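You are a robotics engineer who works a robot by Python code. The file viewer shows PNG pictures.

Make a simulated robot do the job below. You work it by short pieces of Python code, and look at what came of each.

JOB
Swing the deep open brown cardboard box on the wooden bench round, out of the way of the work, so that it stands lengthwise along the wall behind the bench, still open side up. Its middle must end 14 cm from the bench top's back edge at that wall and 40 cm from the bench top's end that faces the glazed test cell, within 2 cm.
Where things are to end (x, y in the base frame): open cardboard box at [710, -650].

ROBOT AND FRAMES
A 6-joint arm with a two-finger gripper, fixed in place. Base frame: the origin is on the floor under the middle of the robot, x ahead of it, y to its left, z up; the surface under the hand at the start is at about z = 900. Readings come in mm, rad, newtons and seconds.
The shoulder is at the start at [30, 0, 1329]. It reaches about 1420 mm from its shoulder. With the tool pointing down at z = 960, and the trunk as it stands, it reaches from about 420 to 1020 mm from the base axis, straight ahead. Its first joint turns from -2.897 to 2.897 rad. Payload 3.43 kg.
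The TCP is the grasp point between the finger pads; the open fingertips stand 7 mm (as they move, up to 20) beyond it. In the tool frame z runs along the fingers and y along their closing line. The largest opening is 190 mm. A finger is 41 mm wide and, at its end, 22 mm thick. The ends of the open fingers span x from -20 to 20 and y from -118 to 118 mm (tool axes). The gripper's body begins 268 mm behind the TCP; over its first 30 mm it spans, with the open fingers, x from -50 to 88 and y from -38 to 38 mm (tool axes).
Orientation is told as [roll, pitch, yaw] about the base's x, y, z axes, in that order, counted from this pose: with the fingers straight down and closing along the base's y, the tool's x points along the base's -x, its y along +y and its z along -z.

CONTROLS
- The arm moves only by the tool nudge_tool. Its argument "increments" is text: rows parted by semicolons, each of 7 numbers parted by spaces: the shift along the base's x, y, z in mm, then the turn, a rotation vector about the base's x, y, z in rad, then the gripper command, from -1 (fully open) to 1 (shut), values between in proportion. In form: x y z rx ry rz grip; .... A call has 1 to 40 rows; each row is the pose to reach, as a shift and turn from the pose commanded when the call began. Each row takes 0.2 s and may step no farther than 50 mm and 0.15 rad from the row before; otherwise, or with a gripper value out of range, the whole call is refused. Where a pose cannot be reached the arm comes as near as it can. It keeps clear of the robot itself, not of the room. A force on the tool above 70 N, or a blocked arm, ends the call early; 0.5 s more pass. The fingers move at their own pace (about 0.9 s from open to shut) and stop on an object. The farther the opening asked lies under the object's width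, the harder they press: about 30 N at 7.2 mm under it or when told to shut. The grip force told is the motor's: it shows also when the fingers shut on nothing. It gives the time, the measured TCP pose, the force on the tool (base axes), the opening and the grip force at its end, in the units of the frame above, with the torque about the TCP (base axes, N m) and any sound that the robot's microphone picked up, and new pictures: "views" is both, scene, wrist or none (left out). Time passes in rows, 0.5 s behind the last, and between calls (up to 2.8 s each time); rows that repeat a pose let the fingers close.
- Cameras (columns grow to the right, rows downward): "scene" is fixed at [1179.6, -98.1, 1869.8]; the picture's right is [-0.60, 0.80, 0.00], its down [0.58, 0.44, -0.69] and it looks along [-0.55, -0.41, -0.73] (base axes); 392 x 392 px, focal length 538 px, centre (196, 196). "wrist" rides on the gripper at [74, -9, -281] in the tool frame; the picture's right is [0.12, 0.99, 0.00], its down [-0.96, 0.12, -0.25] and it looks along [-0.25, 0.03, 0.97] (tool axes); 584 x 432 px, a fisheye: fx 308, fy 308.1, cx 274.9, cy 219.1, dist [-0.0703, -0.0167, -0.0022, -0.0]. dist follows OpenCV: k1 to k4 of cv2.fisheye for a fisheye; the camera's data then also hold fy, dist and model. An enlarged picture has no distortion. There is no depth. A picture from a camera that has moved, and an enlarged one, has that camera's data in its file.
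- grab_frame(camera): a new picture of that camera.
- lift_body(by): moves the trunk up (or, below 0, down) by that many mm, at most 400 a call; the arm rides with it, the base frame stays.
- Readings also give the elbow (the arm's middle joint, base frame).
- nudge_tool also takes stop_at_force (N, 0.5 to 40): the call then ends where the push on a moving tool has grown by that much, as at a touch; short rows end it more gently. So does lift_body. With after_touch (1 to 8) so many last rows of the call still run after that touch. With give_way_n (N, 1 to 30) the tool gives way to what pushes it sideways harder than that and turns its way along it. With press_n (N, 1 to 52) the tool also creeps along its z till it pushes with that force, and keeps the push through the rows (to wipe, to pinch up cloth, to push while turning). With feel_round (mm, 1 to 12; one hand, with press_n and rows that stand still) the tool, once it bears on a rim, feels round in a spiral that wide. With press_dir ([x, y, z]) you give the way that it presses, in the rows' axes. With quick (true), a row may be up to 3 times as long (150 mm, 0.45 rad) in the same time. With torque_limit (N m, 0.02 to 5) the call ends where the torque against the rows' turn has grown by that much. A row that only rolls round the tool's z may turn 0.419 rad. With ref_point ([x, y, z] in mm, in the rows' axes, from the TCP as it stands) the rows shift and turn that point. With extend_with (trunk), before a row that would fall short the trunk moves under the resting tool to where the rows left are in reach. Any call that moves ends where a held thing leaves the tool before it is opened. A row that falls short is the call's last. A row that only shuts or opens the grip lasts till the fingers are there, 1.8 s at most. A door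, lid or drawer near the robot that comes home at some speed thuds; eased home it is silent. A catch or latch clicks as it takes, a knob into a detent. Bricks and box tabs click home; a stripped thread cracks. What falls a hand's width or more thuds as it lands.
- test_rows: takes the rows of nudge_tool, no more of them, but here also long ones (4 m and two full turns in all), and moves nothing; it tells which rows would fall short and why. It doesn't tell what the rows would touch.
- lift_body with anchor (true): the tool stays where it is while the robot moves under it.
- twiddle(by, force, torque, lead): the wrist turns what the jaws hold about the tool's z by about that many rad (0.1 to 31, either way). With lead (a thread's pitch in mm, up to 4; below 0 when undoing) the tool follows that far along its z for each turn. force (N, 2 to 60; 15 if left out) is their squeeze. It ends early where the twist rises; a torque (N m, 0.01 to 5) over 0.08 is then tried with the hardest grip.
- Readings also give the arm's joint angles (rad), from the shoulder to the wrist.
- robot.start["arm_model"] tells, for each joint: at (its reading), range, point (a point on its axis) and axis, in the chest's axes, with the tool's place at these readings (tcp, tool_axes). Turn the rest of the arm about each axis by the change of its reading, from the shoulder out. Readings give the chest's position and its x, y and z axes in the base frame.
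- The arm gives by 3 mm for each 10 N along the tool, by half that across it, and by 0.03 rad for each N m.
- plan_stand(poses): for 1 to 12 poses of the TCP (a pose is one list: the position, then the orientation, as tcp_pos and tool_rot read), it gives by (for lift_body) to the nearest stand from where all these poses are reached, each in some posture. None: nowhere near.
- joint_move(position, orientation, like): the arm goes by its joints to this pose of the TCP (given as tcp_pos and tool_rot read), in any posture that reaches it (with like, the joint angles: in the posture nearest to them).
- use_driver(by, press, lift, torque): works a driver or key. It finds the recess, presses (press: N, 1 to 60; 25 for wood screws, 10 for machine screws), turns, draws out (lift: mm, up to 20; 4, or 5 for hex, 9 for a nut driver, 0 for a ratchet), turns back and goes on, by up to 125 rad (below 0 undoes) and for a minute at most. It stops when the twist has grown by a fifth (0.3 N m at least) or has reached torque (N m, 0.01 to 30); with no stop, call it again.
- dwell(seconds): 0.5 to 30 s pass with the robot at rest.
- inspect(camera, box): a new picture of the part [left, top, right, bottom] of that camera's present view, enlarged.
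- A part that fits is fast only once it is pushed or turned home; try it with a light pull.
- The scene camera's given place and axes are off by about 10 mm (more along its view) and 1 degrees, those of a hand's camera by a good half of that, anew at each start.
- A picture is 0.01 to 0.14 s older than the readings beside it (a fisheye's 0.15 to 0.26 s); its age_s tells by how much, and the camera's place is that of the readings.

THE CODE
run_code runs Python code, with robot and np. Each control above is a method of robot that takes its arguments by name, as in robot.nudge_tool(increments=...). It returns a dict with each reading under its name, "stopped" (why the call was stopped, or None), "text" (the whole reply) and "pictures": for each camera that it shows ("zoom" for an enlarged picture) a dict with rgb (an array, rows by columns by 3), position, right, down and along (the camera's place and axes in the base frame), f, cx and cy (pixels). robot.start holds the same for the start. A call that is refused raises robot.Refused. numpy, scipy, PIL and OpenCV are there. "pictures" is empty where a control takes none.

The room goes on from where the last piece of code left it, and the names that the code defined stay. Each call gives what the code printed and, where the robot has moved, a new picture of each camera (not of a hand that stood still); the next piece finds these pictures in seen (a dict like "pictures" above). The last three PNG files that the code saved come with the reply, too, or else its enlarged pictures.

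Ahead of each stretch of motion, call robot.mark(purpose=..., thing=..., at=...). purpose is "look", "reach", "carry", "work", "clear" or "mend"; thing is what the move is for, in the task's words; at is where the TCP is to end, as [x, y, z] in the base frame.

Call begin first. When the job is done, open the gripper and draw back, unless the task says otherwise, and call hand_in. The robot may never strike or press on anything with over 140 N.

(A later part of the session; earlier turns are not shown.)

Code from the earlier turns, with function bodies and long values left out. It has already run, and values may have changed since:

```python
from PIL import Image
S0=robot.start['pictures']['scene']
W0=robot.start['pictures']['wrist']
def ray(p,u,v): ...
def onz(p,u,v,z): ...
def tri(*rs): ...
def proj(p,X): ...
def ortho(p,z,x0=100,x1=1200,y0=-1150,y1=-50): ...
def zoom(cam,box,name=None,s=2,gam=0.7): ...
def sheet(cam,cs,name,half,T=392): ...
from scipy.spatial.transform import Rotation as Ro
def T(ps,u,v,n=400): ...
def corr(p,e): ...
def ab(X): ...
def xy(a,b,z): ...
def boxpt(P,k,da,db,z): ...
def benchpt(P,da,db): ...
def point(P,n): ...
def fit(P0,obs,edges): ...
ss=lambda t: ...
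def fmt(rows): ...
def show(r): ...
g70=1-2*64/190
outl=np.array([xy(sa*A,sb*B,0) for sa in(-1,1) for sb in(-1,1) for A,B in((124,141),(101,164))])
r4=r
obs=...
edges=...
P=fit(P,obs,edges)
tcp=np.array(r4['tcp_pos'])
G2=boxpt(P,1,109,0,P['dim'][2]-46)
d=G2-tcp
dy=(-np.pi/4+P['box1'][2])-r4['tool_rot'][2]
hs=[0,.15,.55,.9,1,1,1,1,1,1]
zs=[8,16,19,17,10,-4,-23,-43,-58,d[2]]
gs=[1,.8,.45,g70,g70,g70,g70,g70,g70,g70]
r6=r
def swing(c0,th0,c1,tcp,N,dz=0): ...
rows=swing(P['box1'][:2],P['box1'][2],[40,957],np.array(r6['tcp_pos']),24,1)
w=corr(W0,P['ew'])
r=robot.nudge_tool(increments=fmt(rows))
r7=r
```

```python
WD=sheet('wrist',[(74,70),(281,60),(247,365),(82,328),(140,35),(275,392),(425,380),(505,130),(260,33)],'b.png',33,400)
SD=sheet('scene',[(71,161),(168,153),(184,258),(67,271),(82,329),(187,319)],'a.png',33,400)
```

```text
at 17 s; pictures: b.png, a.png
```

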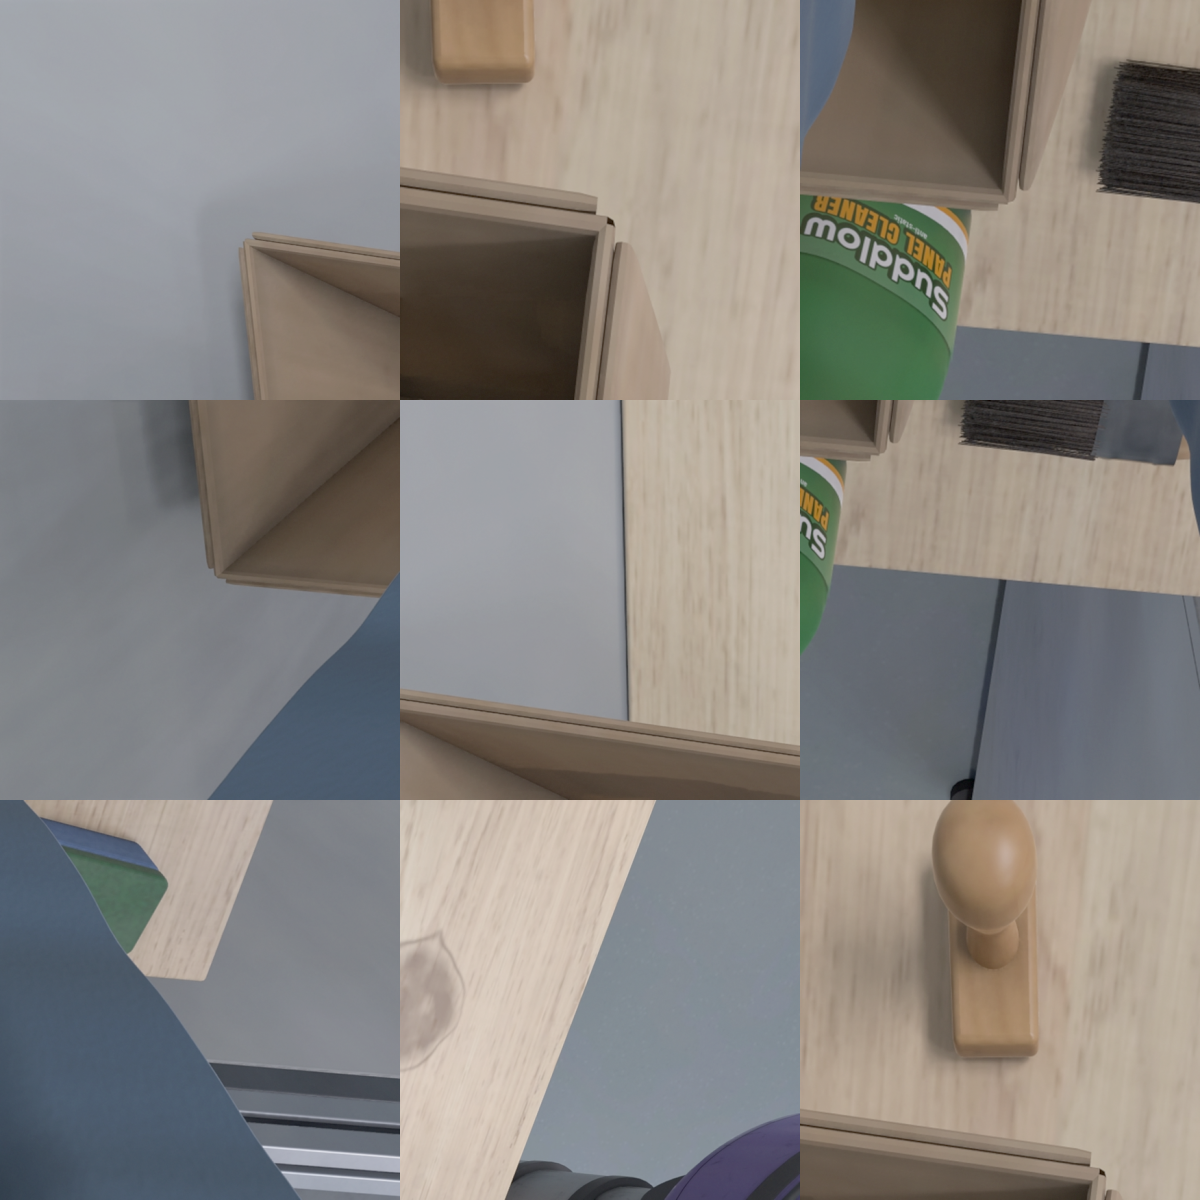

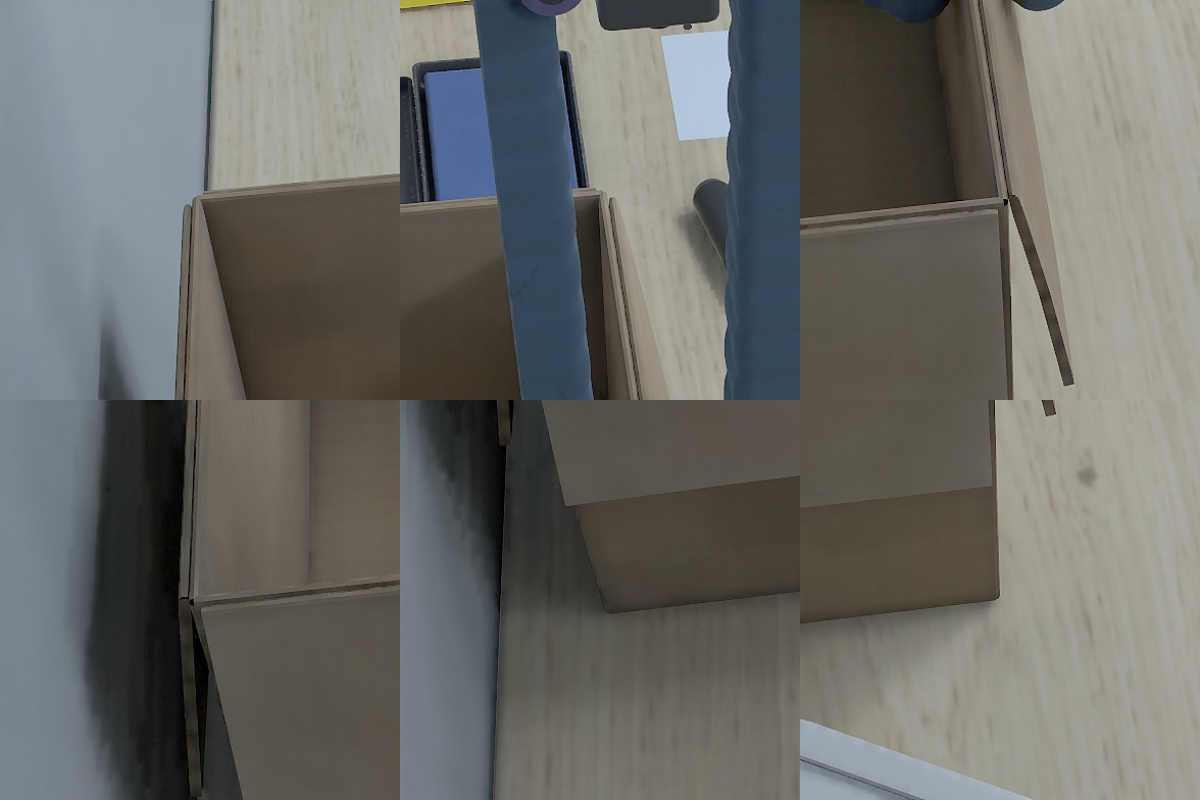

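```python
obs+=[('w',*T(WD,255,248),('rim',2,-1,-1)),('w',*T(WD,597,231),('rim',2,1,-1)),('w',*T(WD,1004,190),('rim',2,1,1)),('w',*T(WD,223,571),('rim',2,-1,1)),('w',*T(WD,206,981),'cf'),
('s',*T(SD,202,200),('rim',2,-1,-1)),('s',*T(SD,599,197),('rim',2,1,-1)),('s',*T(SD,999,196),('rim',2,1,1)),('s',*T(SD,196,597),('rim',2,-1,1)),('s',*T(SD,607,614),('bot',2,-1,1)),('s',*T(SD,1000,599),('bot',2,1,1))]
edges+=[('w',*T(WD,623,401),'back'),('w',*T(WD,630,718),'back'),('w',*T(WD,835,565),'end'),('w',*T(WD,1199,597),'end'),('w',*T(WD,657,801),'front'),('w',*T(WD,506,1198),'front'),('s',*T(SD,502,600),'back'),('s',*T(SD,495,798),'back')]
P['box2']=np.array([40,957,1.57]);P=fit(P,obs,edges)
C=boxpt(P,2,0,0,0);print('centre',C,'from end/back',ab(Ro.from_rotvec([0,0,-P['bench'][2]]).apply(C-benchpt(P,0,0))),'angle',np.degrees(P['box2'][2]-P['bench'][2]))
```

```text
es [-10.822   6.373   6.064   0.01   -0.004  -0.001] +- [2.499 2.627 3.773 0.001 0.002 0.002]
ew [ 3.925 -1.872 -0.132 -0.007  0.008  0.006] +- [0.7   1.037 3.116 0.001 0.001 0.003]
dim [202.364 282.595 200.217] +- [0.632 0.883 0.858]
box0 [ 62.462 844.815  -0.007] +- [0.392 0.437 0.003]
bench [ 436.864 1097.161   -0.006  694.76   902.224] +- [1.376 1.43  0.003 2.39  3.166]
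box1 [ 33.883 856.04    0.382] +- [0.467 0.497 0.003]
box2 [ 41.368 957.847   1.567] +- [0.463 0.413 0.003]
[ 0.2 -0.8  0.3 -0.8 -1.1 -1.2  2.2 -1.6 -0.2 -0.1  0.3  0.1  0.1  1.1  1.5 -0.2 -0.9  1.3 -1.   0.6  0.1  0.5 -0.2 -0.3  0.1  0.1  0.5  0.1  0.2  0.3  0.
  0.2  0.2  0.3  0.   0.3  0.3 -0.7  0.1 -0.8  0.1 -0.5  0.3 -0.3 -0.1 -0.1  0.2  0.   0.3 -0.   0.4  0.6 -0.3  1.3  0.2  0.5  0.5 -0.3 -1.1  2.4 -0.  -3.2
  2.4 -0.7 -0.7  0.4  1.4  0.5  0.7  0.3  0.8  0.4  1.6  0.5  1.6  0.1  1.1  0.4  1.5  0.2 -1.  -1.2  1.  -1.8 -2.   0.3 -0.2 -0.6 -1.2  0.9  0.1  0.5 -0.8
 -1.  -1.2 -0.9 -0.7 -0.8 -0.4 -0.5 -0.6 -0.6 -0.7 -0.2 -0.8 -1.2 -1.  -1.  -1.7 -0.8 -0.5  1.6 -0.3  1.  -1.3  1.4 -1.   2.5  0.6  1.1 -1.6 -0.7  0.5  0.4
 -0.1  0.7  0.8  0.2  0.3  0.2 -0.2 -0.1 -0.6 -0.7 -1.3 -0.2  1.9 -1.3 -0.8  0.4  0.2  0.3 -0.6 -0.2  0.3  0.3 -0.8 -0.5  0.3 -0.5  0.1 -1.3 -0.1  0.9  0.8
 -0.1 -0.1  0.3  0.6  0.6  0.4 -0.5 -0.9  1.9  0.   0.1  0.3  0.2  0.5  0.5  0.5  0.4 -1.5  0.9  0.5  0.8 -0.3 -0.1  1.  -0.5 -0.  -1.   1.2  0.8  0.6]
centre [ 706.551 -648.049  902.224] from end/back [-396.273 -137.089    0.   ] angle 90.08317774307004
at 17 s; pictures: none, as the robot has not moved
```

```python
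d=xy(0,-90,170)
robot.mark(purpose='clear',thing='open cardboard box',at=(np.array(r7['tcp_pos'])+d).round().tolist())
rows=[[0,0,0,0,0,0,g70]];N=11
for i in range(1,N+1):
    t=i/N;h=ss((t-.48)/.52)
    rows.append([d[0]*h,d[1]*h,d[2]*ss(t/.9),0,0,0,g70+(-1-g70)*ss((t-.45)/.5)])
r=robot.nudge_tool(increments=fmt(rows));print(r['text']);r8=r
SE=sheet('scene',[(71,161),(168,153),(184,258),(67,271),(82,329),(187,319)],'a.png',33,400)
S3=robot.grab_frame(camera='scene')['pictures']['scene']
Image.fromarray(np.hstack([S0['rgb'],S3['rgb']])).resize((1568,784),Image.LANCZOS).save('b.png')
```

```text
clock: 20.1
tcp_pos: [565.0, -509.1, 1226.0]
tool_rot: [-0.006, 0.0, 0.79]
contact_force: [-0.6, -1.0, 0.4]
ft_torque: [0.03, -0.03, -0.01]
opening: 190.1
grasp_force: 0.1
joint angles: [0.761, 0.538, 0.0, 1.499, 0.0, 1.1, -1.55]
elbow: [268.6, -225.7, 1796.0]
joints allow a turn about the tool's z of: [4.538, -1.396]
trunk travel left (down, up): [-306.0, 134.0]
chest position: [-0.4, -0.3, 1328.5]
chest axes: [[1.0, 0.0, -0.0009], [0.0, 1.0, 0.0002], [0.0009, -0.0002, 1.0]]
at 20 s; pictures: scene, wrist, a.png, b.png
```

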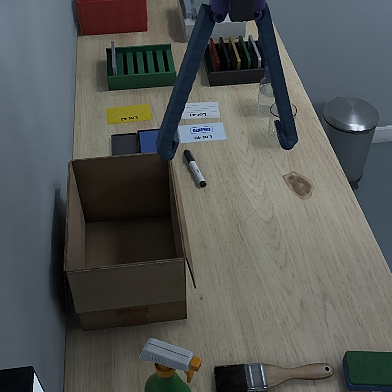

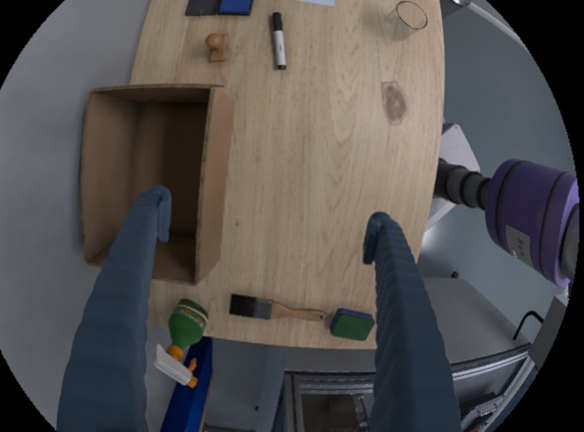

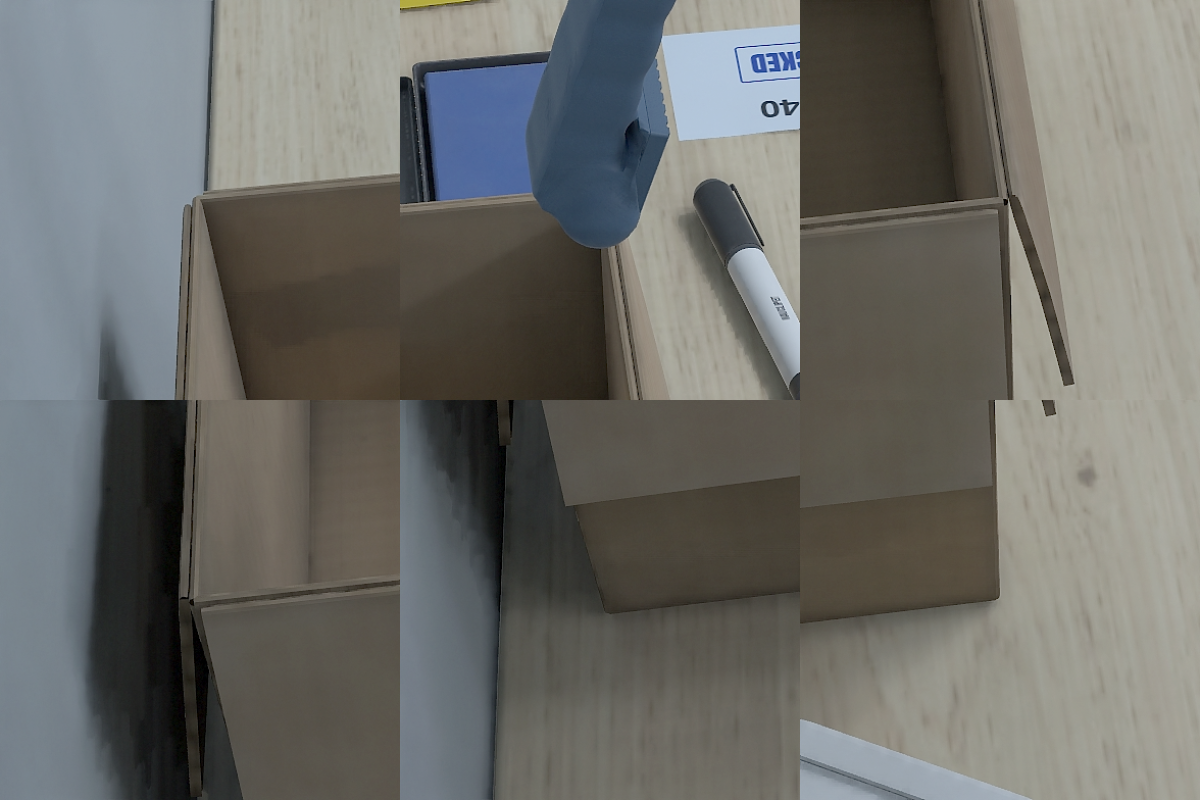

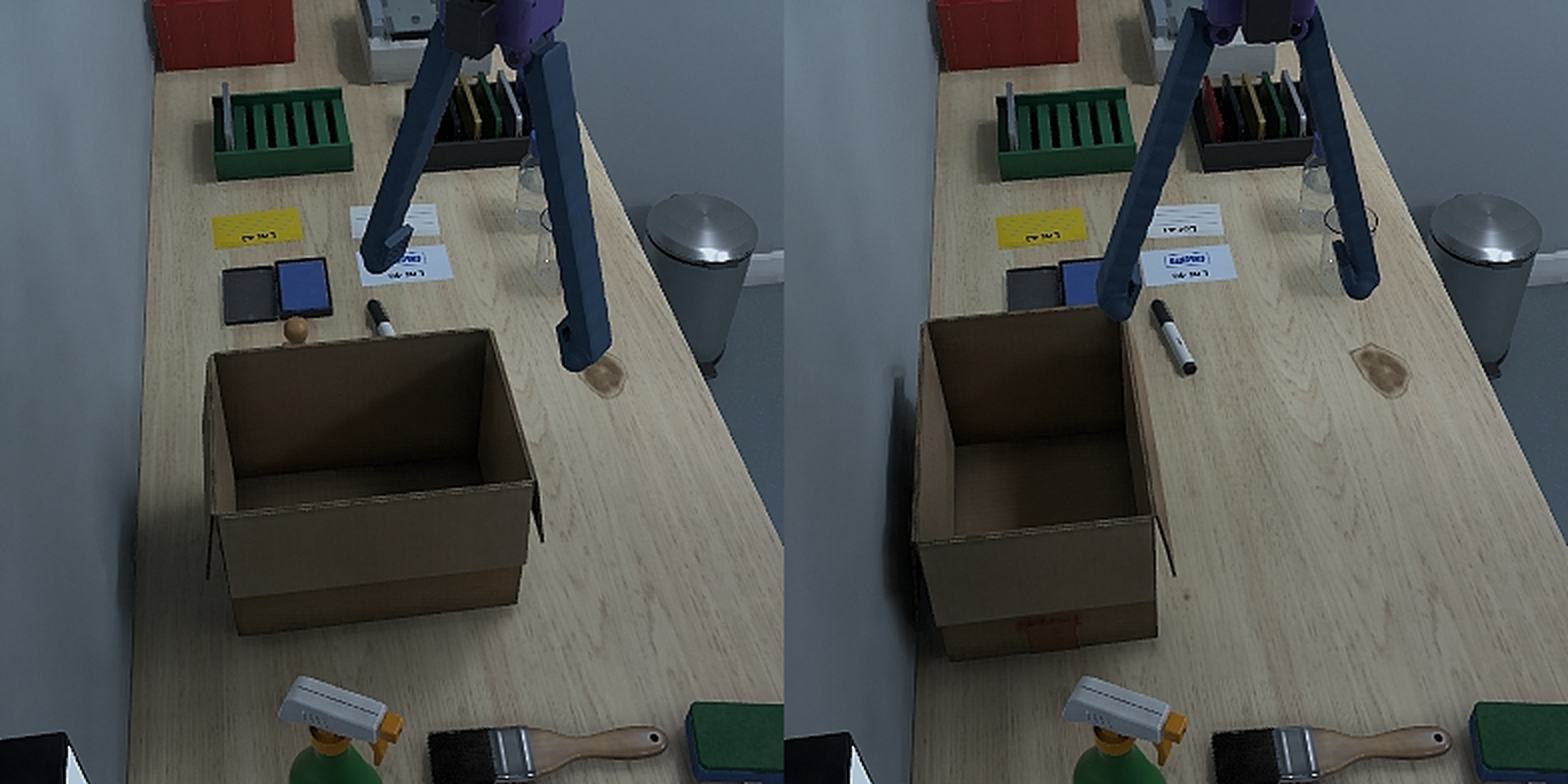

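Request:
hand_in()

```text
Handed in.
```

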